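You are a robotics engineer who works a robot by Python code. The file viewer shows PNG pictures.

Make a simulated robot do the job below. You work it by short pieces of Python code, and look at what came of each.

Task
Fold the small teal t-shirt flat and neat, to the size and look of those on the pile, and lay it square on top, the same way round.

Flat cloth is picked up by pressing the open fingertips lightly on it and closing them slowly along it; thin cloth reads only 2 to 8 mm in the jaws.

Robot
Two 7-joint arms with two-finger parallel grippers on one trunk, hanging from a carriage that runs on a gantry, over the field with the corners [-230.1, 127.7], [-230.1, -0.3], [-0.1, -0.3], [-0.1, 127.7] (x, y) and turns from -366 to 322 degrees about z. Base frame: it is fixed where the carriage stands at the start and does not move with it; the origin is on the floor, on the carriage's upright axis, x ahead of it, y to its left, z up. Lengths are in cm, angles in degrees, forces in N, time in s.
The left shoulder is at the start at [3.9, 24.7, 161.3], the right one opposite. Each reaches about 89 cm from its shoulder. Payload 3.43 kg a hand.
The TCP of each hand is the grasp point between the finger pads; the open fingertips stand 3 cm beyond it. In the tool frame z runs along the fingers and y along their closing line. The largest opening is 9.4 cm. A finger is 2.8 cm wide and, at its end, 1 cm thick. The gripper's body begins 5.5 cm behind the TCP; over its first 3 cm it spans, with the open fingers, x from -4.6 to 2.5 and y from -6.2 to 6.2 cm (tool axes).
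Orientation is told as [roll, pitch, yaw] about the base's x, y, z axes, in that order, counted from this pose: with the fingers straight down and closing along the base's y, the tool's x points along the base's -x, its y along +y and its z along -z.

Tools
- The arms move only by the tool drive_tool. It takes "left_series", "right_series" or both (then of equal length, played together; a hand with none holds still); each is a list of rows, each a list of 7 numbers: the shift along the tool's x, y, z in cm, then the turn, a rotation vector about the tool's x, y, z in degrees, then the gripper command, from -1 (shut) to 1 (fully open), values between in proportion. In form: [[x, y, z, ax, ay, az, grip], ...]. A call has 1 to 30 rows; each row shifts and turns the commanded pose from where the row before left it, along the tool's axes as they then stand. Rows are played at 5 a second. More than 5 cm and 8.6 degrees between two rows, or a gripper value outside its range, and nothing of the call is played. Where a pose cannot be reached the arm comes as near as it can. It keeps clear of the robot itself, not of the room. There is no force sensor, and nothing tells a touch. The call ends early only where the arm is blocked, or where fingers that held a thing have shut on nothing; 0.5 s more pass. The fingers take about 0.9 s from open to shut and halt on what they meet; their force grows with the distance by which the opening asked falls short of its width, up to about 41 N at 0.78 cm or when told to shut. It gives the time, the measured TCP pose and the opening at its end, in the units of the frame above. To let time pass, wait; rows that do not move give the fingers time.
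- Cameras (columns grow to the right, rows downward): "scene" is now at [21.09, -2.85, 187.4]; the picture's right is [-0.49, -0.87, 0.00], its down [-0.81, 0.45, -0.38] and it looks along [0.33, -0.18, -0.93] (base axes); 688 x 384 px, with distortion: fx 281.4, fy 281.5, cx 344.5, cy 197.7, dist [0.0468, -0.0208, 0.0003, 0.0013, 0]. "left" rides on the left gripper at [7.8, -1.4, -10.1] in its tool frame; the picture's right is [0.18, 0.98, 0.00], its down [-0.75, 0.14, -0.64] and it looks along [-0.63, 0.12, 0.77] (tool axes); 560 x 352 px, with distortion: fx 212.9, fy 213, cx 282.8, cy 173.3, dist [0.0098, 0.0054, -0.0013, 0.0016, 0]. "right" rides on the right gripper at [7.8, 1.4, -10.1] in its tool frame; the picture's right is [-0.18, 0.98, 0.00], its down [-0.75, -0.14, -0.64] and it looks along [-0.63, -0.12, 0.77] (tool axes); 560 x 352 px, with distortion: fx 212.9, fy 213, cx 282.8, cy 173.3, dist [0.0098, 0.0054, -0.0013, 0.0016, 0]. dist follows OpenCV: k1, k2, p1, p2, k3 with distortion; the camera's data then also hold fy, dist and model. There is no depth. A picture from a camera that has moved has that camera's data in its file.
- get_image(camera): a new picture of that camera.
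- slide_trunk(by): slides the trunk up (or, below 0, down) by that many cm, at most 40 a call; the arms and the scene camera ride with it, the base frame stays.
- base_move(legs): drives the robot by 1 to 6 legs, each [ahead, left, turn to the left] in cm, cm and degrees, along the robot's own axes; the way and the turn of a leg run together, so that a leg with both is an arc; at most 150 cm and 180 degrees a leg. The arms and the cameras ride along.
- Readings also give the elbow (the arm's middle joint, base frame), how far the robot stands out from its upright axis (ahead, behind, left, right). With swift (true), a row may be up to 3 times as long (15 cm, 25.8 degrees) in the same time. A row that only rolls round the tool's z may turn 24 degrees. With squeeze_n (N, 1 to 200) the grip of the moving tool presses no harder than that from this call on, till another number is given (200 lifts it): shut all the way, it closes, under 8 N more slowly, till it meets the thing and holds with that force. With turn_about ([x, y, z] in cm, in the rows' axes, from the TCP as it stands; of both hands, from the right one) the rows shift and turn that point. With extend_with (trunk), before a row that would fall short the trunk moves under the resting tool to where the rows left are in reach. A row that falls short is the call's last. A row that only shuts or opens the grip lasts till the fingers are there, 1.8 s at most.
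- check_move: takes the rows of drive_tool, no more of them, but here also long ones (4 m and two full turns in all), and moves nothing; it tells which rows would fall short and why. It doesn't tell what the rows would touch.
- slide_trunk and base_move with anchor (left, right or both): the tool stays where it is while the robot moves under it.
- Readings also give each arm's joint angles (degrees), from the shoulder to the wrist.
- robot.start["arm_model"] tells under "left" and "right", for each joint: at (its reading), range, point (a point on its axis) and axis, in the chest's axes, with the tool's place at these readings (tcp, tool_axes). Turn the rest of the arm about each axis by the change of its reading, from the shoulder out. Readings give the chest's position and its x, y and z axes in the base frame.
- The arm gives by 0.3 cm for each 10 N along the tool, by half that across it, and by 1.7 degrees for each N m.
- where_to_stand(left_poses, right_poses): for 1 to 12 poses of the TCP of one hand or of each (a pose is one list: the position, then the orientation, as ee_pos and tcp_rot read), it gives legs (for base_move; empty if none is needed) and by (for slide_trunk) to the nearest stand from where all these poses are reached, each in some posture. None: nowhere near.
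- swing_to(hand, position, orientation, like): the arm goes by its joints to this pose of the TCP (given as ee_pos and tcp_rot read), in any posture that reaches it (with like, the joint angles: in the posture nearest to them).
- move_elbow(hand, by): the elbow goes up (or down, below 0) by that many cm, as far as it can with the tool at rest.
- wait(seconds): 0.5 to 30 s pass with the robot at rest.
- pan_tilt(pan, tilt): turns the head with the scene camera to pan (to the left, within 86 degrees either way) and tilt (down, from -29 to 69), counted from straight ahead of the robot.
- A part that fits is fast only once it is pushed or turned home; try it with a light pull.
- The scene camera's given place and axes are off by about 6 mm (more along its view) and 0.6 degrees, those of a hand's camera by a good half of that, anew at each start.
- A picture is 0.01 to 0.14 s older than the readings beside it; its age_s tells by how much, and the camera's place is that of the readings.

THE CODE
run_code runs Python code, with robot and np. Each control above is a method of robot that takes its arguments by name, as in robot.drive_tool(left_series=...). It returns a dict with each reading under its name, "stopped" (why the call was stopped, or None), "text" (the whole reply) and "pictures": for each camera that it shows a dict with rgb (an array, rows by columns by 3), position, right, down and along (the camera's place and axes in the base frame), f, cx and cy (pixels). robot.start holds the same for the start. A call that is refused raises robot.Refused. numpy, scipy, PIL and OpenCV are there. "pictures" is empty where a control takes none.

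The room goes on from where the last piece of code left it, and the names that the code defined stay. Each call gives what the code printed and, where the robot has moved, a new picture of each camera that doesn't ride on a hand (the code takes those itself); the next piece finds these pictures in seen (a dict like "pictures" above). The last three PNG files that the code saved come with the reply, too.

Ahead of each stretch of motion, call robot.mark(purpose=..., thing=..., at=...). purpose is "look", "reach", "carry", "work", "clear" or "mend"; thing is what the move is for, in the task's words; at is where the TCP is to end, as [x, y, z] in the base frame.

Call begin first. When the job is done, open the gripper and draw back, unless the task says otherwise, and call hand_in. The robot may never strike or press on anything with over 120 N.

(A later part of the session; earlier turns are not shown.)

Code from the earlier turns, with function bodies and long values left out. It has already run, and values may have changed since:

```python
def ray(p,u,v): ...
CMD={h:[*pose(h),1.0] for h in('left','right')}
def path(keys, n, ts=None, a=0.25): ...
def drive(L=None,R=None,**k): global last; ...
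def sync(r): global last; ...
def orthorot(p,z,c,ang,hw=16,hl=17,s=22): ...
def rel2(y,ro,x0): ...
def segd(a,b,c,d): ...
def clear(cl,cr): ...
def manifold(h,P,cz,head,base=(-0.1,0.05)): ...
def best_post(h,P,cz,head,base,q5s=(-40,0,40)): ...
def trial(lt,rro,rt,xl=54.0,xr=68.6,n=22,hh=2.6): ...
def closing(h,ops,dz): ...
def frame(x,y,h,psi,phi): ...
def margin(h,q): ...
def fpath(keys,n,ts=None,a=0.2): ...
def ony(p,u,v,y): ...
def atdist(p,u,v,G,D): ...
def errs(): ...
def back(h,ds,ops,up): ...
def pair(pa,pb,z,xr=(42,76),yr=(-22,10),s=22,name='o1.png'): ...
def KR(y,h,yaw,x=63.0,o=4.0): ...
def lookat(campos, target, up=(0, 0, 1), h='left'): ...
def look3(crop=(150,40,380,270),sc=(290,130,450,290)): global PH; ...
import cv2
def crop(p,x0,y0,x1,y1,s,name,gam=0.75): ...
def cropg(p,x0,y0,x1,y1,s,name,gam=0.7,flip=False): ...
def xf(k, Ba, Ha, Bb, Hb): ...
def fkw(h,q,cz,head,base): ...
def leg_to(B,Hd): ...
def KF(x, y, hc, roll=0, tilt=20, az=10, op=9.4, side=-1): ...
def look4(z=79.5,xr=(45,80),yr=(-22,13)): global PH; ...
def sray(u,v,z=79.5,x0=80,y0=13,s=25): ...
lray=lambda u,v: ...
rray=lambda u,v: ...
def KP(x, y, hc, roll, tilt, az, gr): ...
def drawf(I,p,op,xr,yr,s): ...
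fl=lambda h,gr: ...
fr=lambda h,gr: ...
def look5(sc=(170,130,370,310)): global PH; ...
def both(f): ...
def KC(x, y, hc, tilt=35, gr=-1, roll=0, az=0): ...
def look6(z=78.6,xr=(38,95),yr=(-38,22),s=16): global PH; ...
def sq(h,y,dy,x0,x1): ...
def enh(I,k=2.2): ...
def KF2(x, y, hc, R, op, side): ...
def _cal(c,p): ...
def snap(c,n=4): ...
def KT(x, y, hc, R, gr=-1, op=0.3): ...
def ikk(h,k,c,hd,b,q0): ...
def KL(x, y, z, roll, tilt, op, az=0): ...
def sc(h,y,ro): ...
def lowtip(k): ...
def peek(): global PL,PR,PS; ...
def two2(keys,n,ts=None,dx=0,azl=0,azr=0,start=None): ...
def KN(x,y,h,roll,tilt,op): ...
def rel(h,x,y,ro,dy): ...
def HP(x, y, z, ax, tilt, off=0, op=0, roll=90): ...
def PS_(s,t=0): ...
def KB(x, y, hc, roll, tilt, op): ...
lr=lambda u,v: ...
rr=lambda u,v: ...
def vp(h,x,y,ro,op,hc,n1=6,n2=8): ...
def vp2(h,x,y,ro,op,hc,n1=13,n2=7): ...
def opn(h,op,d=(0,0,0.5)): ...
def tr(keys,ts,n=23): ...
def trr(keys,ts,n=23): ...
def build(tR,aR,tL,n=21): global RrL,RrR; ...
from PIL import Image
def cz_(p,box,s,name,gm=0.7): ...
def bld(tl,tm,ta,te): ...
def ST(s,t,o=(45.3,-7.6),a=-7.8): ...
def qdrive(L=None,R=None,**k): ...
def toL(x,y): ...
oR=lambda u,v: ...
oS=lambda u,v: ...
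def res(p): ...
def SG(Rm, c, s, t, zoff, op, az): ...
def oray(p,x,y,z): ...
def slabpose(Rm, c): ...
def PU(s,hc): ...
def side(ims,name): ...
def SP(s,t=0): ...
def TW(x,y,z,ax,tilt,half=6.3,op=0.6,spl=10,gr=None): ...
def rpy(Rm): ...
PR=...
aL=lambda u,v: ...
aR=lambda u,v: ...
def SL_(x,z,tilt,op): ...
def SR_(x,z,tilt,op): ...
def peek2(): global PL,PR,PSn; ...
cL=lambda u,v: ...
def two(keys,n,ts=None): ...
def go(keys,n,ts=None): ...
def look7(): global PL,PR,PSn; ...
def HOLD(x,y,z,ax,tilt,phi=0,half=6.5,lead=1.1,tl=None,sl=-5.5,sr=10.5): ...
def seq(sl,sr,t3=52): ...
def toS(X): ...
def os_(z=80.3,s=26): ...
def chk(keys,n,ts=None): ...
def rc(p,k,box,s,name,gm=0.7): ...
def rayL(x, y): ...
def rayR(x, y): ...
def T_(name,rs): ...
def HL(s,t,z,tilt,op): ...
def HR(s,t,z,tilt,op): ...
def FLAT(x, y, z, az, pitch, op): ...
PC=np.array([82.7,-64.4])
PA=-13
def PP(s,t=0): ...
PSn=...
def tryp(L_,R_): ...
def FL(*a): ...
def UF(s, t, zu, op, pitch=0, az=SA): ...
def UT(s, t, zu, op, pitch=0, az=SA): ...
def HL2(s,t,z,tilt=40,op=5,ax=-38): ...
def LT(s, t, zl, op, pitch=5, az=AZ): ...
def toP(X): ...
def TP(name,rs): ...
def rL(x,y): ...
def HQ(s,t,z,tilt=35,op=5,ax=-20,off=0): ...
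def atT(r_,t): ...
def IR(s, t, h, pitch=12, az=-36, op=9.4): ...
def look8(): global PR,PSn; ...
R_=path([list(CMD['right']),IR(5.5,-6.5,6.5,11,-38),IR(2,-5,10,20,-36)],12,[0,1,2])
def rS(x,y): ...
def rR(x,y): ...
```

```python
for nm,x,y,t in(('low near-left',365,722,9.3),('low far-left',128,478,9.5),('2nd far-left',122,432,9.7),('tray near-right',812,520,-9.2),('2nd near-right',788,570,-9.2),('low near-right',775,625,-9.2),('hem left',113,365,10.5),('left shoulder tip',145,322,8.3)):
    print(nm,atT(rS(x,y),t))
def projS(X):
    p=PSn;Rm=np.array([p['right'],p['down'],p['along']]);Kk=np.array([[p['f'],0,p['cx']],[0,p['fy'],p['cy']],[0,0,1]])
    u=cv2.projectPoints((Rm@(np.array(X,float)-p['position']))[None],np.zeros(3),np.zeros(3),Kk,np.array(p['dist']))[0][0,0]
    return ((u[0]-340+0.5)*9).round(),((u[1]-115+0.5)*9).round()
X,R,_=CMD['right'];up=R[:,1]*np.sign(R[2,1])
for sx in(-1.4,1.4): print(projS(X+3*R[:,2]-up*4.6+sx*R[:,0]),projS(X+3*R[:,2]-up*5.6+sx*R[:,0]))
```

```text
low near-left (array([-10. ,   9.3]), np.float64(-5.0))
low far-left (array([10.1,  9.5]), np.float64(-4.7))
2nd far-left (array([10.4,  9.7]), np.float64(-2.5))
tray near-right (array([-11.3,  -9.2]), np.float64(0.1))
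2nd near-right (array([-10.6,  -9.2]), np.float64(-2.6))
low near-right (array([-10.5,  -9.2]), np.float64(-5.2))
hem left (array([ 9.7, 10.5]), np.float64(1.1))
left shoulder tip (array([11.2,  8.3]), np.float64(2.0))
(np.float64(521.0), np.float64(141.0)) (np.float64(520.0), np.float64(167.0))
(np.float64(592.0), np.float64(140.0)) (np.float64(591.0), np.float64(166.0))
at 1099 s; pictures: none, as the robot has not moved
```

```python
b=list(CMD['right'])
for s0,s1,pt in ((7.0,7.6,17),(6.6,7.2,17),(6.2,6.8,17),(5.8,6.4,17)):
    R_=path([b,IR(s0,-5.3,5.8,pt,-39),IR(s0,-5.4,2.6,pt,-39)],12,[0,1.6,2.8])
    R_+=path([R_[-1],IR(s1,-7.0,2.5,pt,-39)],7)
    if tryp(None,R_): print(s0);break
```

```text
[1.4 0.8] every row is in reach
7.0
at 1099 s; pictures: scene
```

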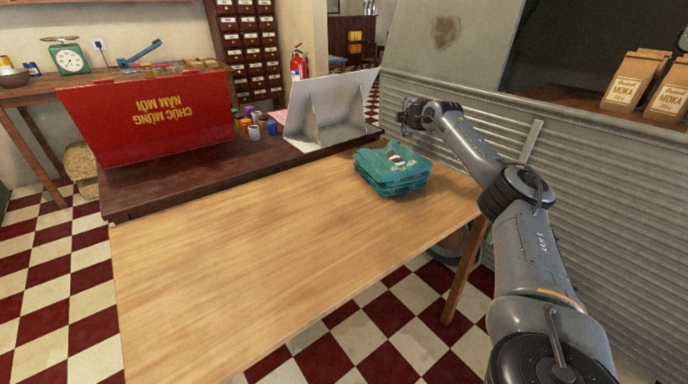

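```python
robot.mark(purpose='work',thing='small teal t-shirt',at=list(R_[-1][0]))
r=drive(None,R_);look8()
```

```text
left [29.57, 37.23, 84.05] [57.9, 0.0, -75.8] gap 9.23 q [61.4, 53.7, -57.9, 142.4, -70.1, -52.2, 43.6] elb [-9.2, 55.3, 91.7] err [ 0.04  0.01 -0.01]
right [87.28, -71.48, 92.38] [-73.4, 0.1, 50.9] gap 9.2 q [76.9, 77.0, -55.3, 9.5, -14.1, -11.5, -20.0] elb [44.4, -38.4, 100.3] err [-0.32  0.69 -0.05]
chest [-0.08, 0.11, 100.87] [-0.44, 0.11, 35.1] t 1103.1 stopped None
at 1103 s; pictures: scene, r.png, s.png
```

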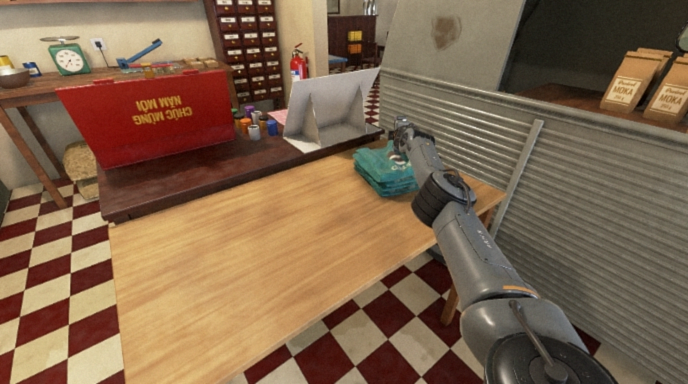

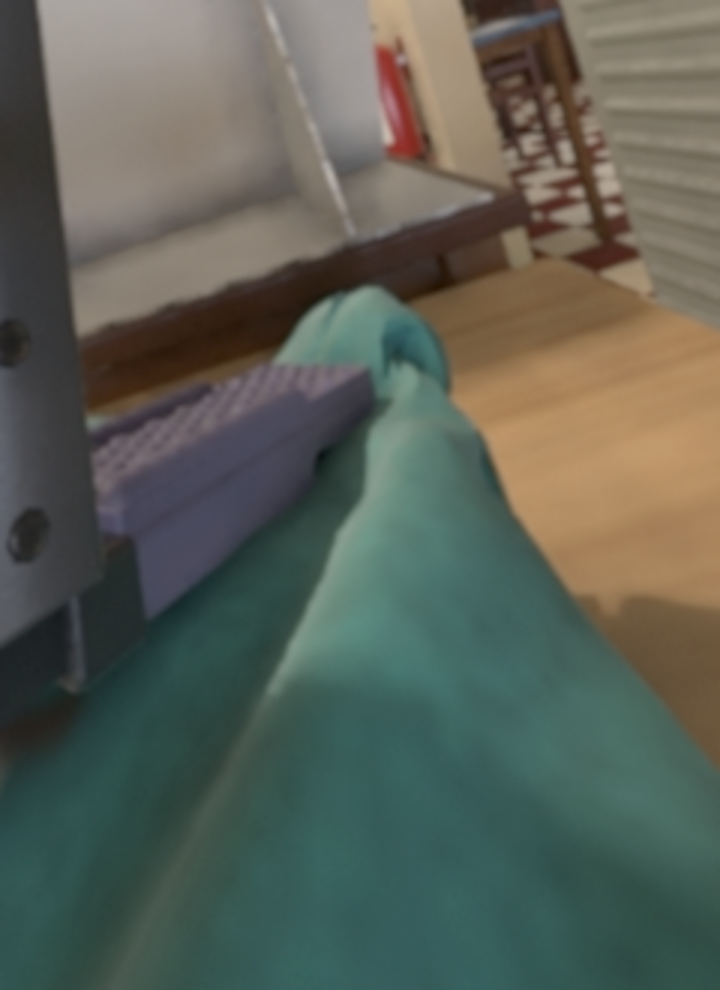

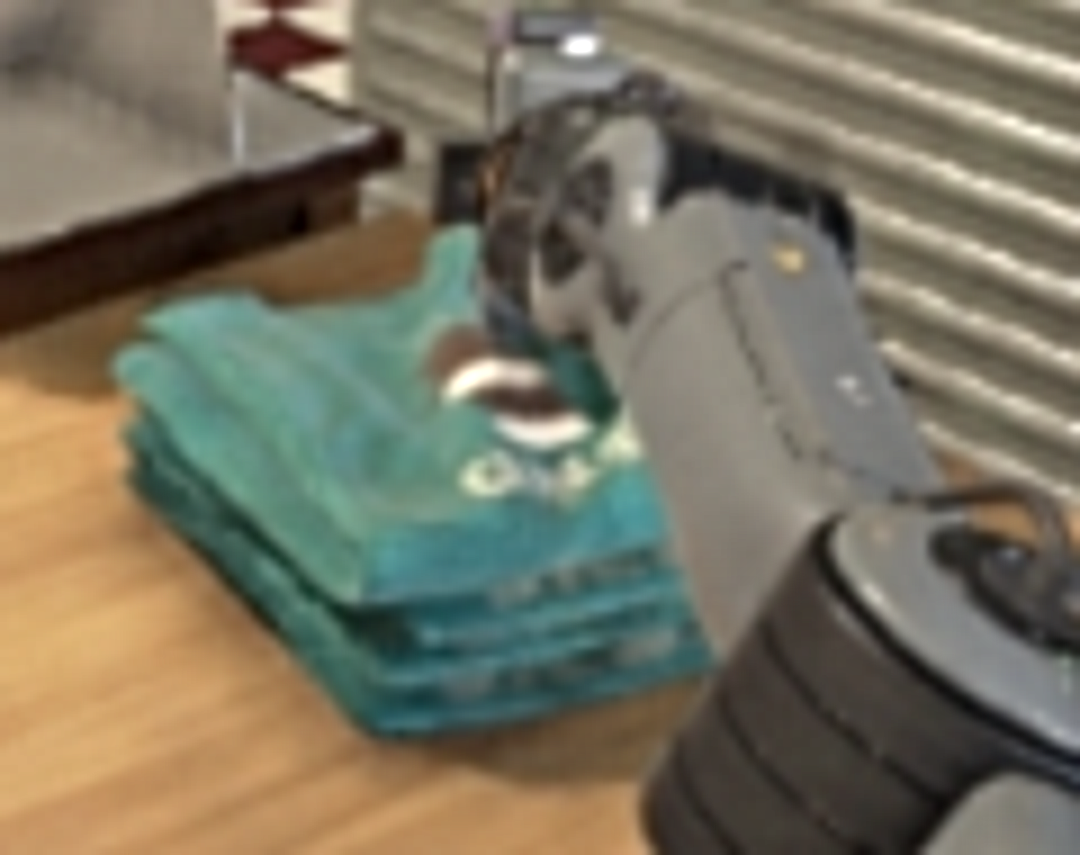

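```python
R_=path([list(CMD['right']),IR(6.2,-6.5,6.5,17,-38),IR(-8,-2,12,30,-30)],16,[0,1,2.6])
if tryp(None,R_):
    robot.mark(purpose='clear',thing='small teal t-shirt',at=list(R_[-1][0]))
    r=drive(None,R_);look8();rc(PR,-1,(142,260,352,560),4,'r.png',0.7)
```

```text
[2.3 1.9] every row is in reach
left [29.54, 37.22, 84.05] [57.9, 0.0, -75.9] gap 9.23 q [61.5, 53.7, -57.9, 142.4, -70.2, -52.2, 43.7] elb [-9.2, 55.3, 91.7] err [ 0.01  0.   -0.01]
right [74.06, -63.8, 101.79] [-60.9, 0.0, 60.0] gap 9.2 q [90.4, 111.6, -61.7, 72.7, -56.2, -28.6, 6.6] elb [27.9, -50.0, 102.3] err [-0.61  0.88 -0.25]
chest [-0.1, 0.1, 100.86] [-0.43, 0.1, 35.1] t 1106.7 stopped None
at 1107 s; pictures: scene, s.png, r.png
```

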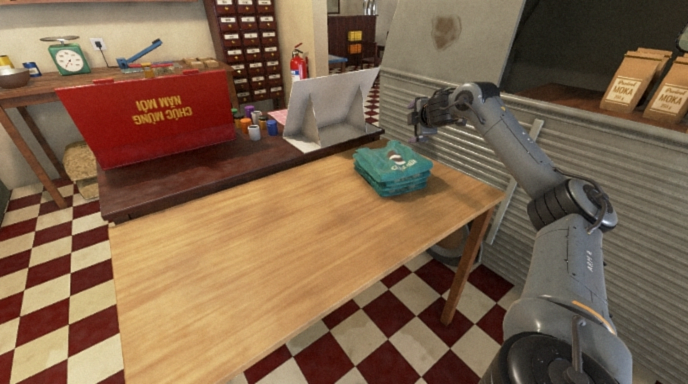

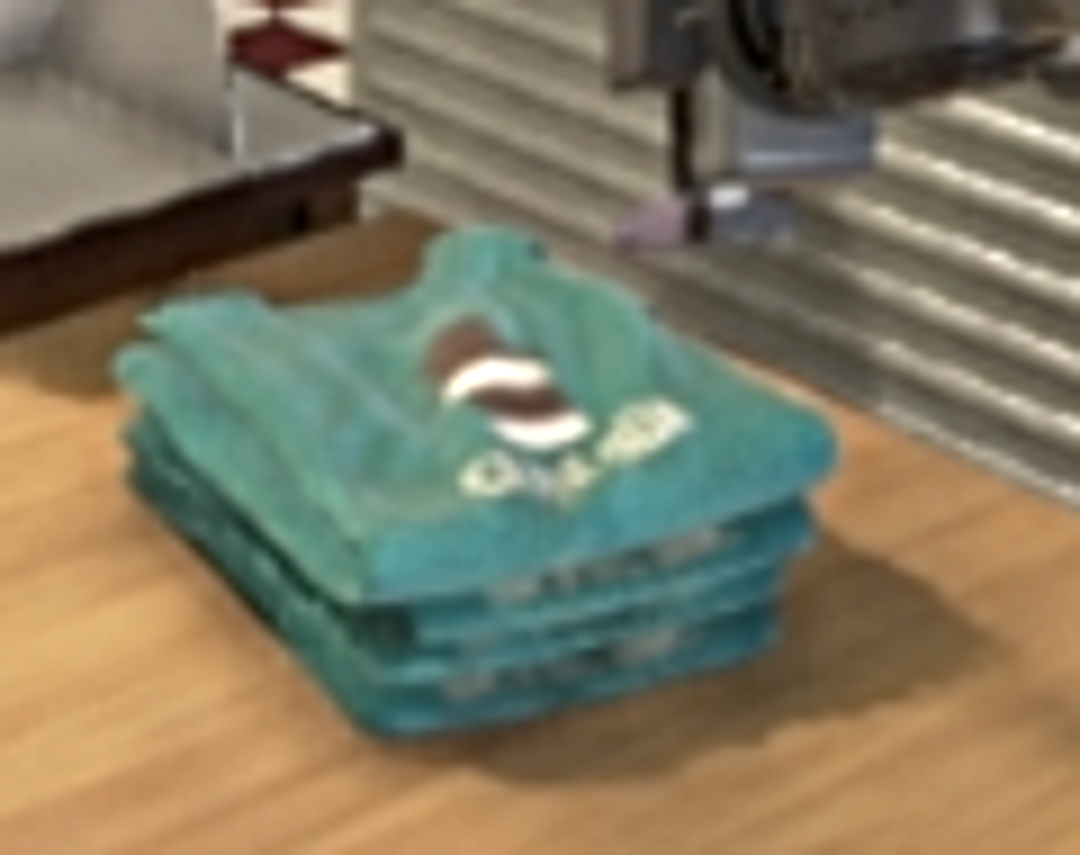

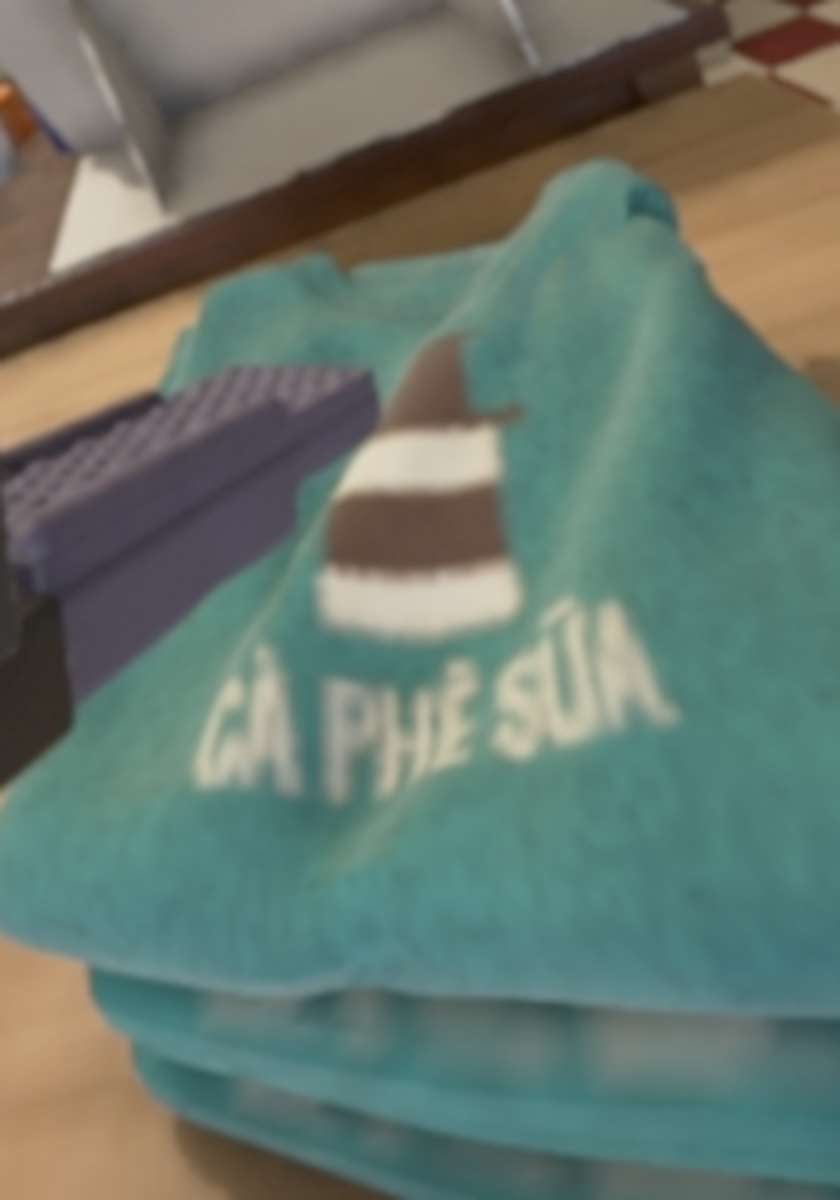

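```python
sync(r)
def rS(x,y): return ray(PSn,340+(x-13)/9-0.5,115+(y-10)/9-0.5)
def rR(x,y): return rayR(142+x/4-0.5,260+y/4-0.5)
TP('hump top',[rS(490,226),rR(600,158)])
TP('notch',[rS(538,248),rR(640,205)])
TP('cup top right',[rS(475,318),rR(470,335)])
TP('white top right',[rS(540,362),rR(500,427)])
TP('cup bottom right',[rS(590,425),rR(522,612)])
TP('cup bottom left',[rS(497,432),rR(320,625)])
TP('A foot',[rS(692,425),rR(678,722)])
TP('C foot',[rS(470,495),rR(205,788)])
TP('left neck',[rS(255,297),rR(322,255)])
TP('left shoulder',[rS(143,322),rR(208,292)])
TP('hem left',[rS(115,362),rR(183,330)])
TP('tray left corner',[rS(412,630),rR(92,985)])
TP('2nd left corner',[rS(372,680),rR(132,1045)])
enh(orthorot(PR,86.5,PC,PA,16,19,26),1.5).save('r.png')
```

```text
hump top [11.1 -7.8] h 3.9 [0.06, 0.06]
notch [ 7.8 -8.3] h 3.9 [0.25, 0.25]
cup top right [ 3.1 -2.2] h 3.8 [0.24, 0.24]
white top right [-0.9 -2.7] h 3.7 [0.1, 0.1]
cup bottom right [-5.5 -2.3] h 3.0 [0.29, 0.29]
cup bottom left [-5.9  2.3] h 3.8 [0.38, 0.38]
A foot [-8.4 -4.8] h 3.8 [0.3, 0.3]
C foot [-8.9  5.1] h 3.1 [0.49, 0.49]
left neck [11.4  3.6] h 2.6 [0.03, 0.03]
left shoulder [11.   9.1] h 2.5 [0.12, 0.12]
hem left [10.2 10.7] h 1.4 [0.1, 0.1]
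tray left corner [-11.2   8.9] h -0.1 [0.17, 0.17]
2nd left corner [-10.6   9.6] h -2.8 [0.63, 0.63]
at 1107 s; pictures: r.png
```

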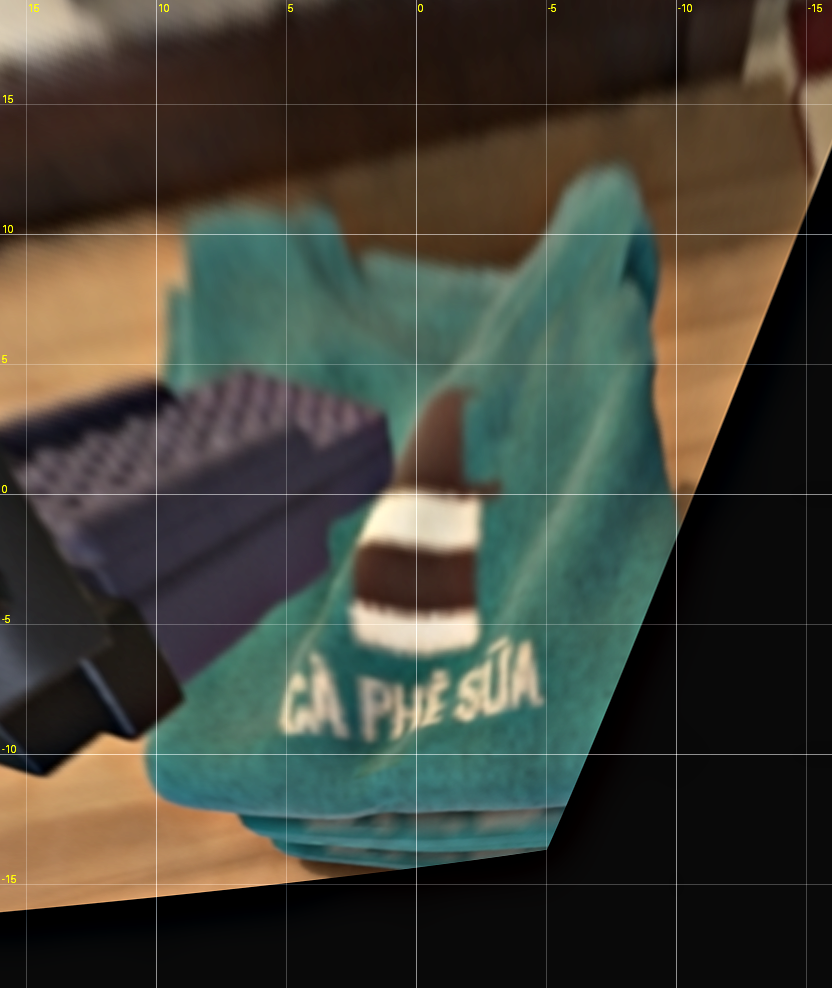

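```python
R_=path([list(CMD['right']),IR(-20,3,19,36,-33)],12)
if tryp(None,R_):
    robot.mark(purpose='clear',thing='small teal t-shirt',at=list(R_[-1][0]))
    r=drive(None,R_);look8();rc(PR,-1,(112,240,352,520),4,'r.png',0.7)
    Image.fromarray(np.asarray(PSn['rgb']).astype(np.uint8)).resize((1376,768),Image.BICUBIC).save('l.png')
```

```text
[1.4 0.8] every row is in reach
left [29.54, 37.22, 84.04] [57.9, 0.0, -75.8] gap 9.23 q [61.5, 53.7, -57.9, 142.4, -70.3, -52.2, 43.8] elb [-9.1, 55.3, 91.7] err [ 0.    0.   -0.01]
right [64.75, -57.4, 108.9] [-54.1, 0.2, 57.1] gap 9.2 q [67.8, 121.3, -36.4, 88.8, -80.8, -22.2, 32.6] elb [23.1, -50.2, 109.2] err [ 0.09  0.08 -0.07]
chest [-0.1, 0.1, 100.82] [-0.44, 0.1, 35.1] t 1109.6 stopped None
at 1110 s; pictures: scene, s.png, r.png, l.png
```

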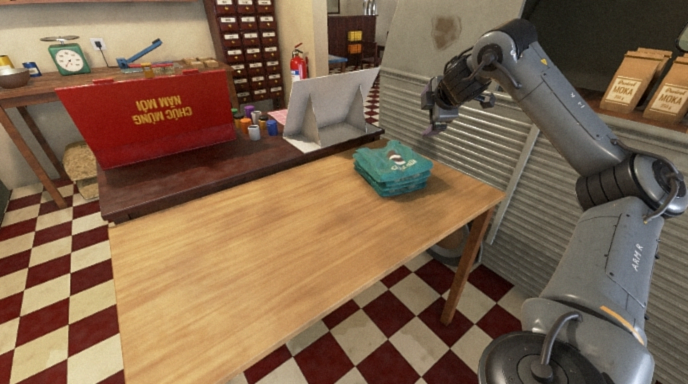

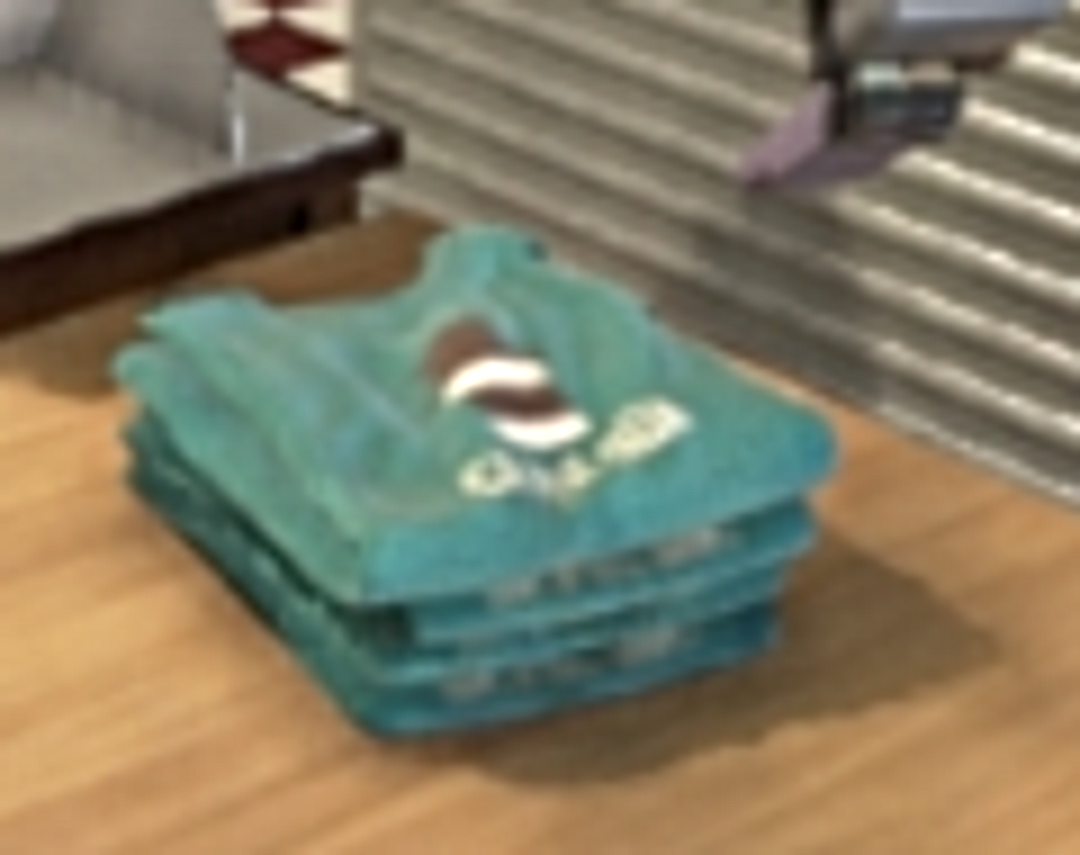

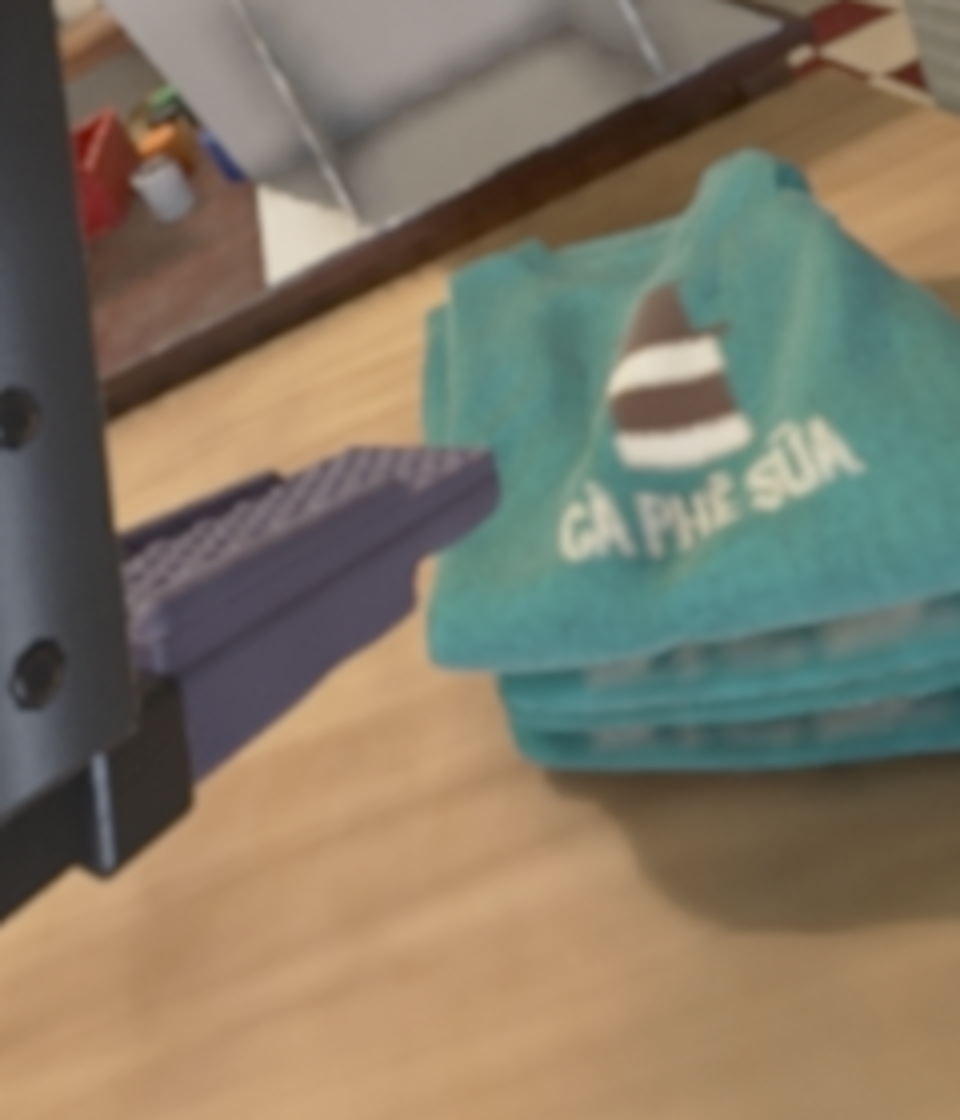

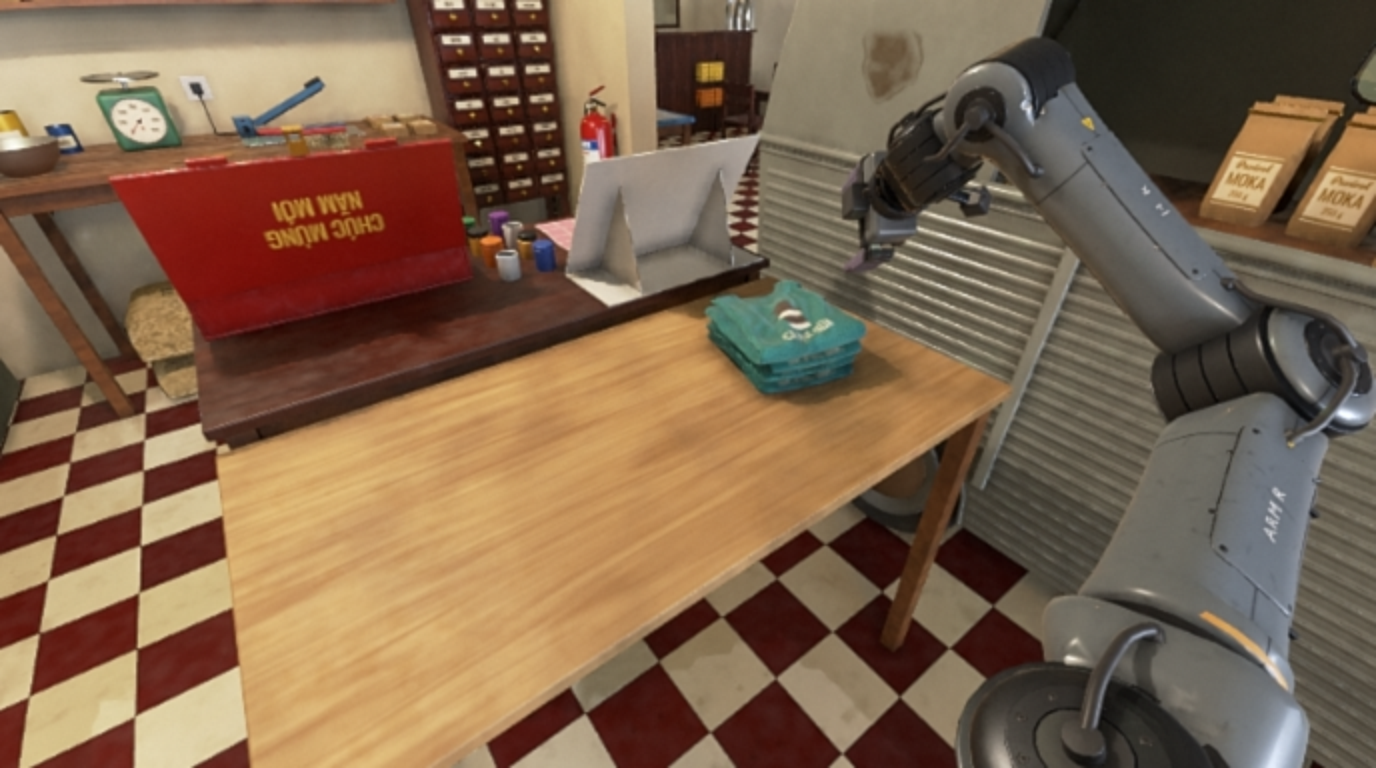

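Request:
hand_in()

```text
Handed in.
```

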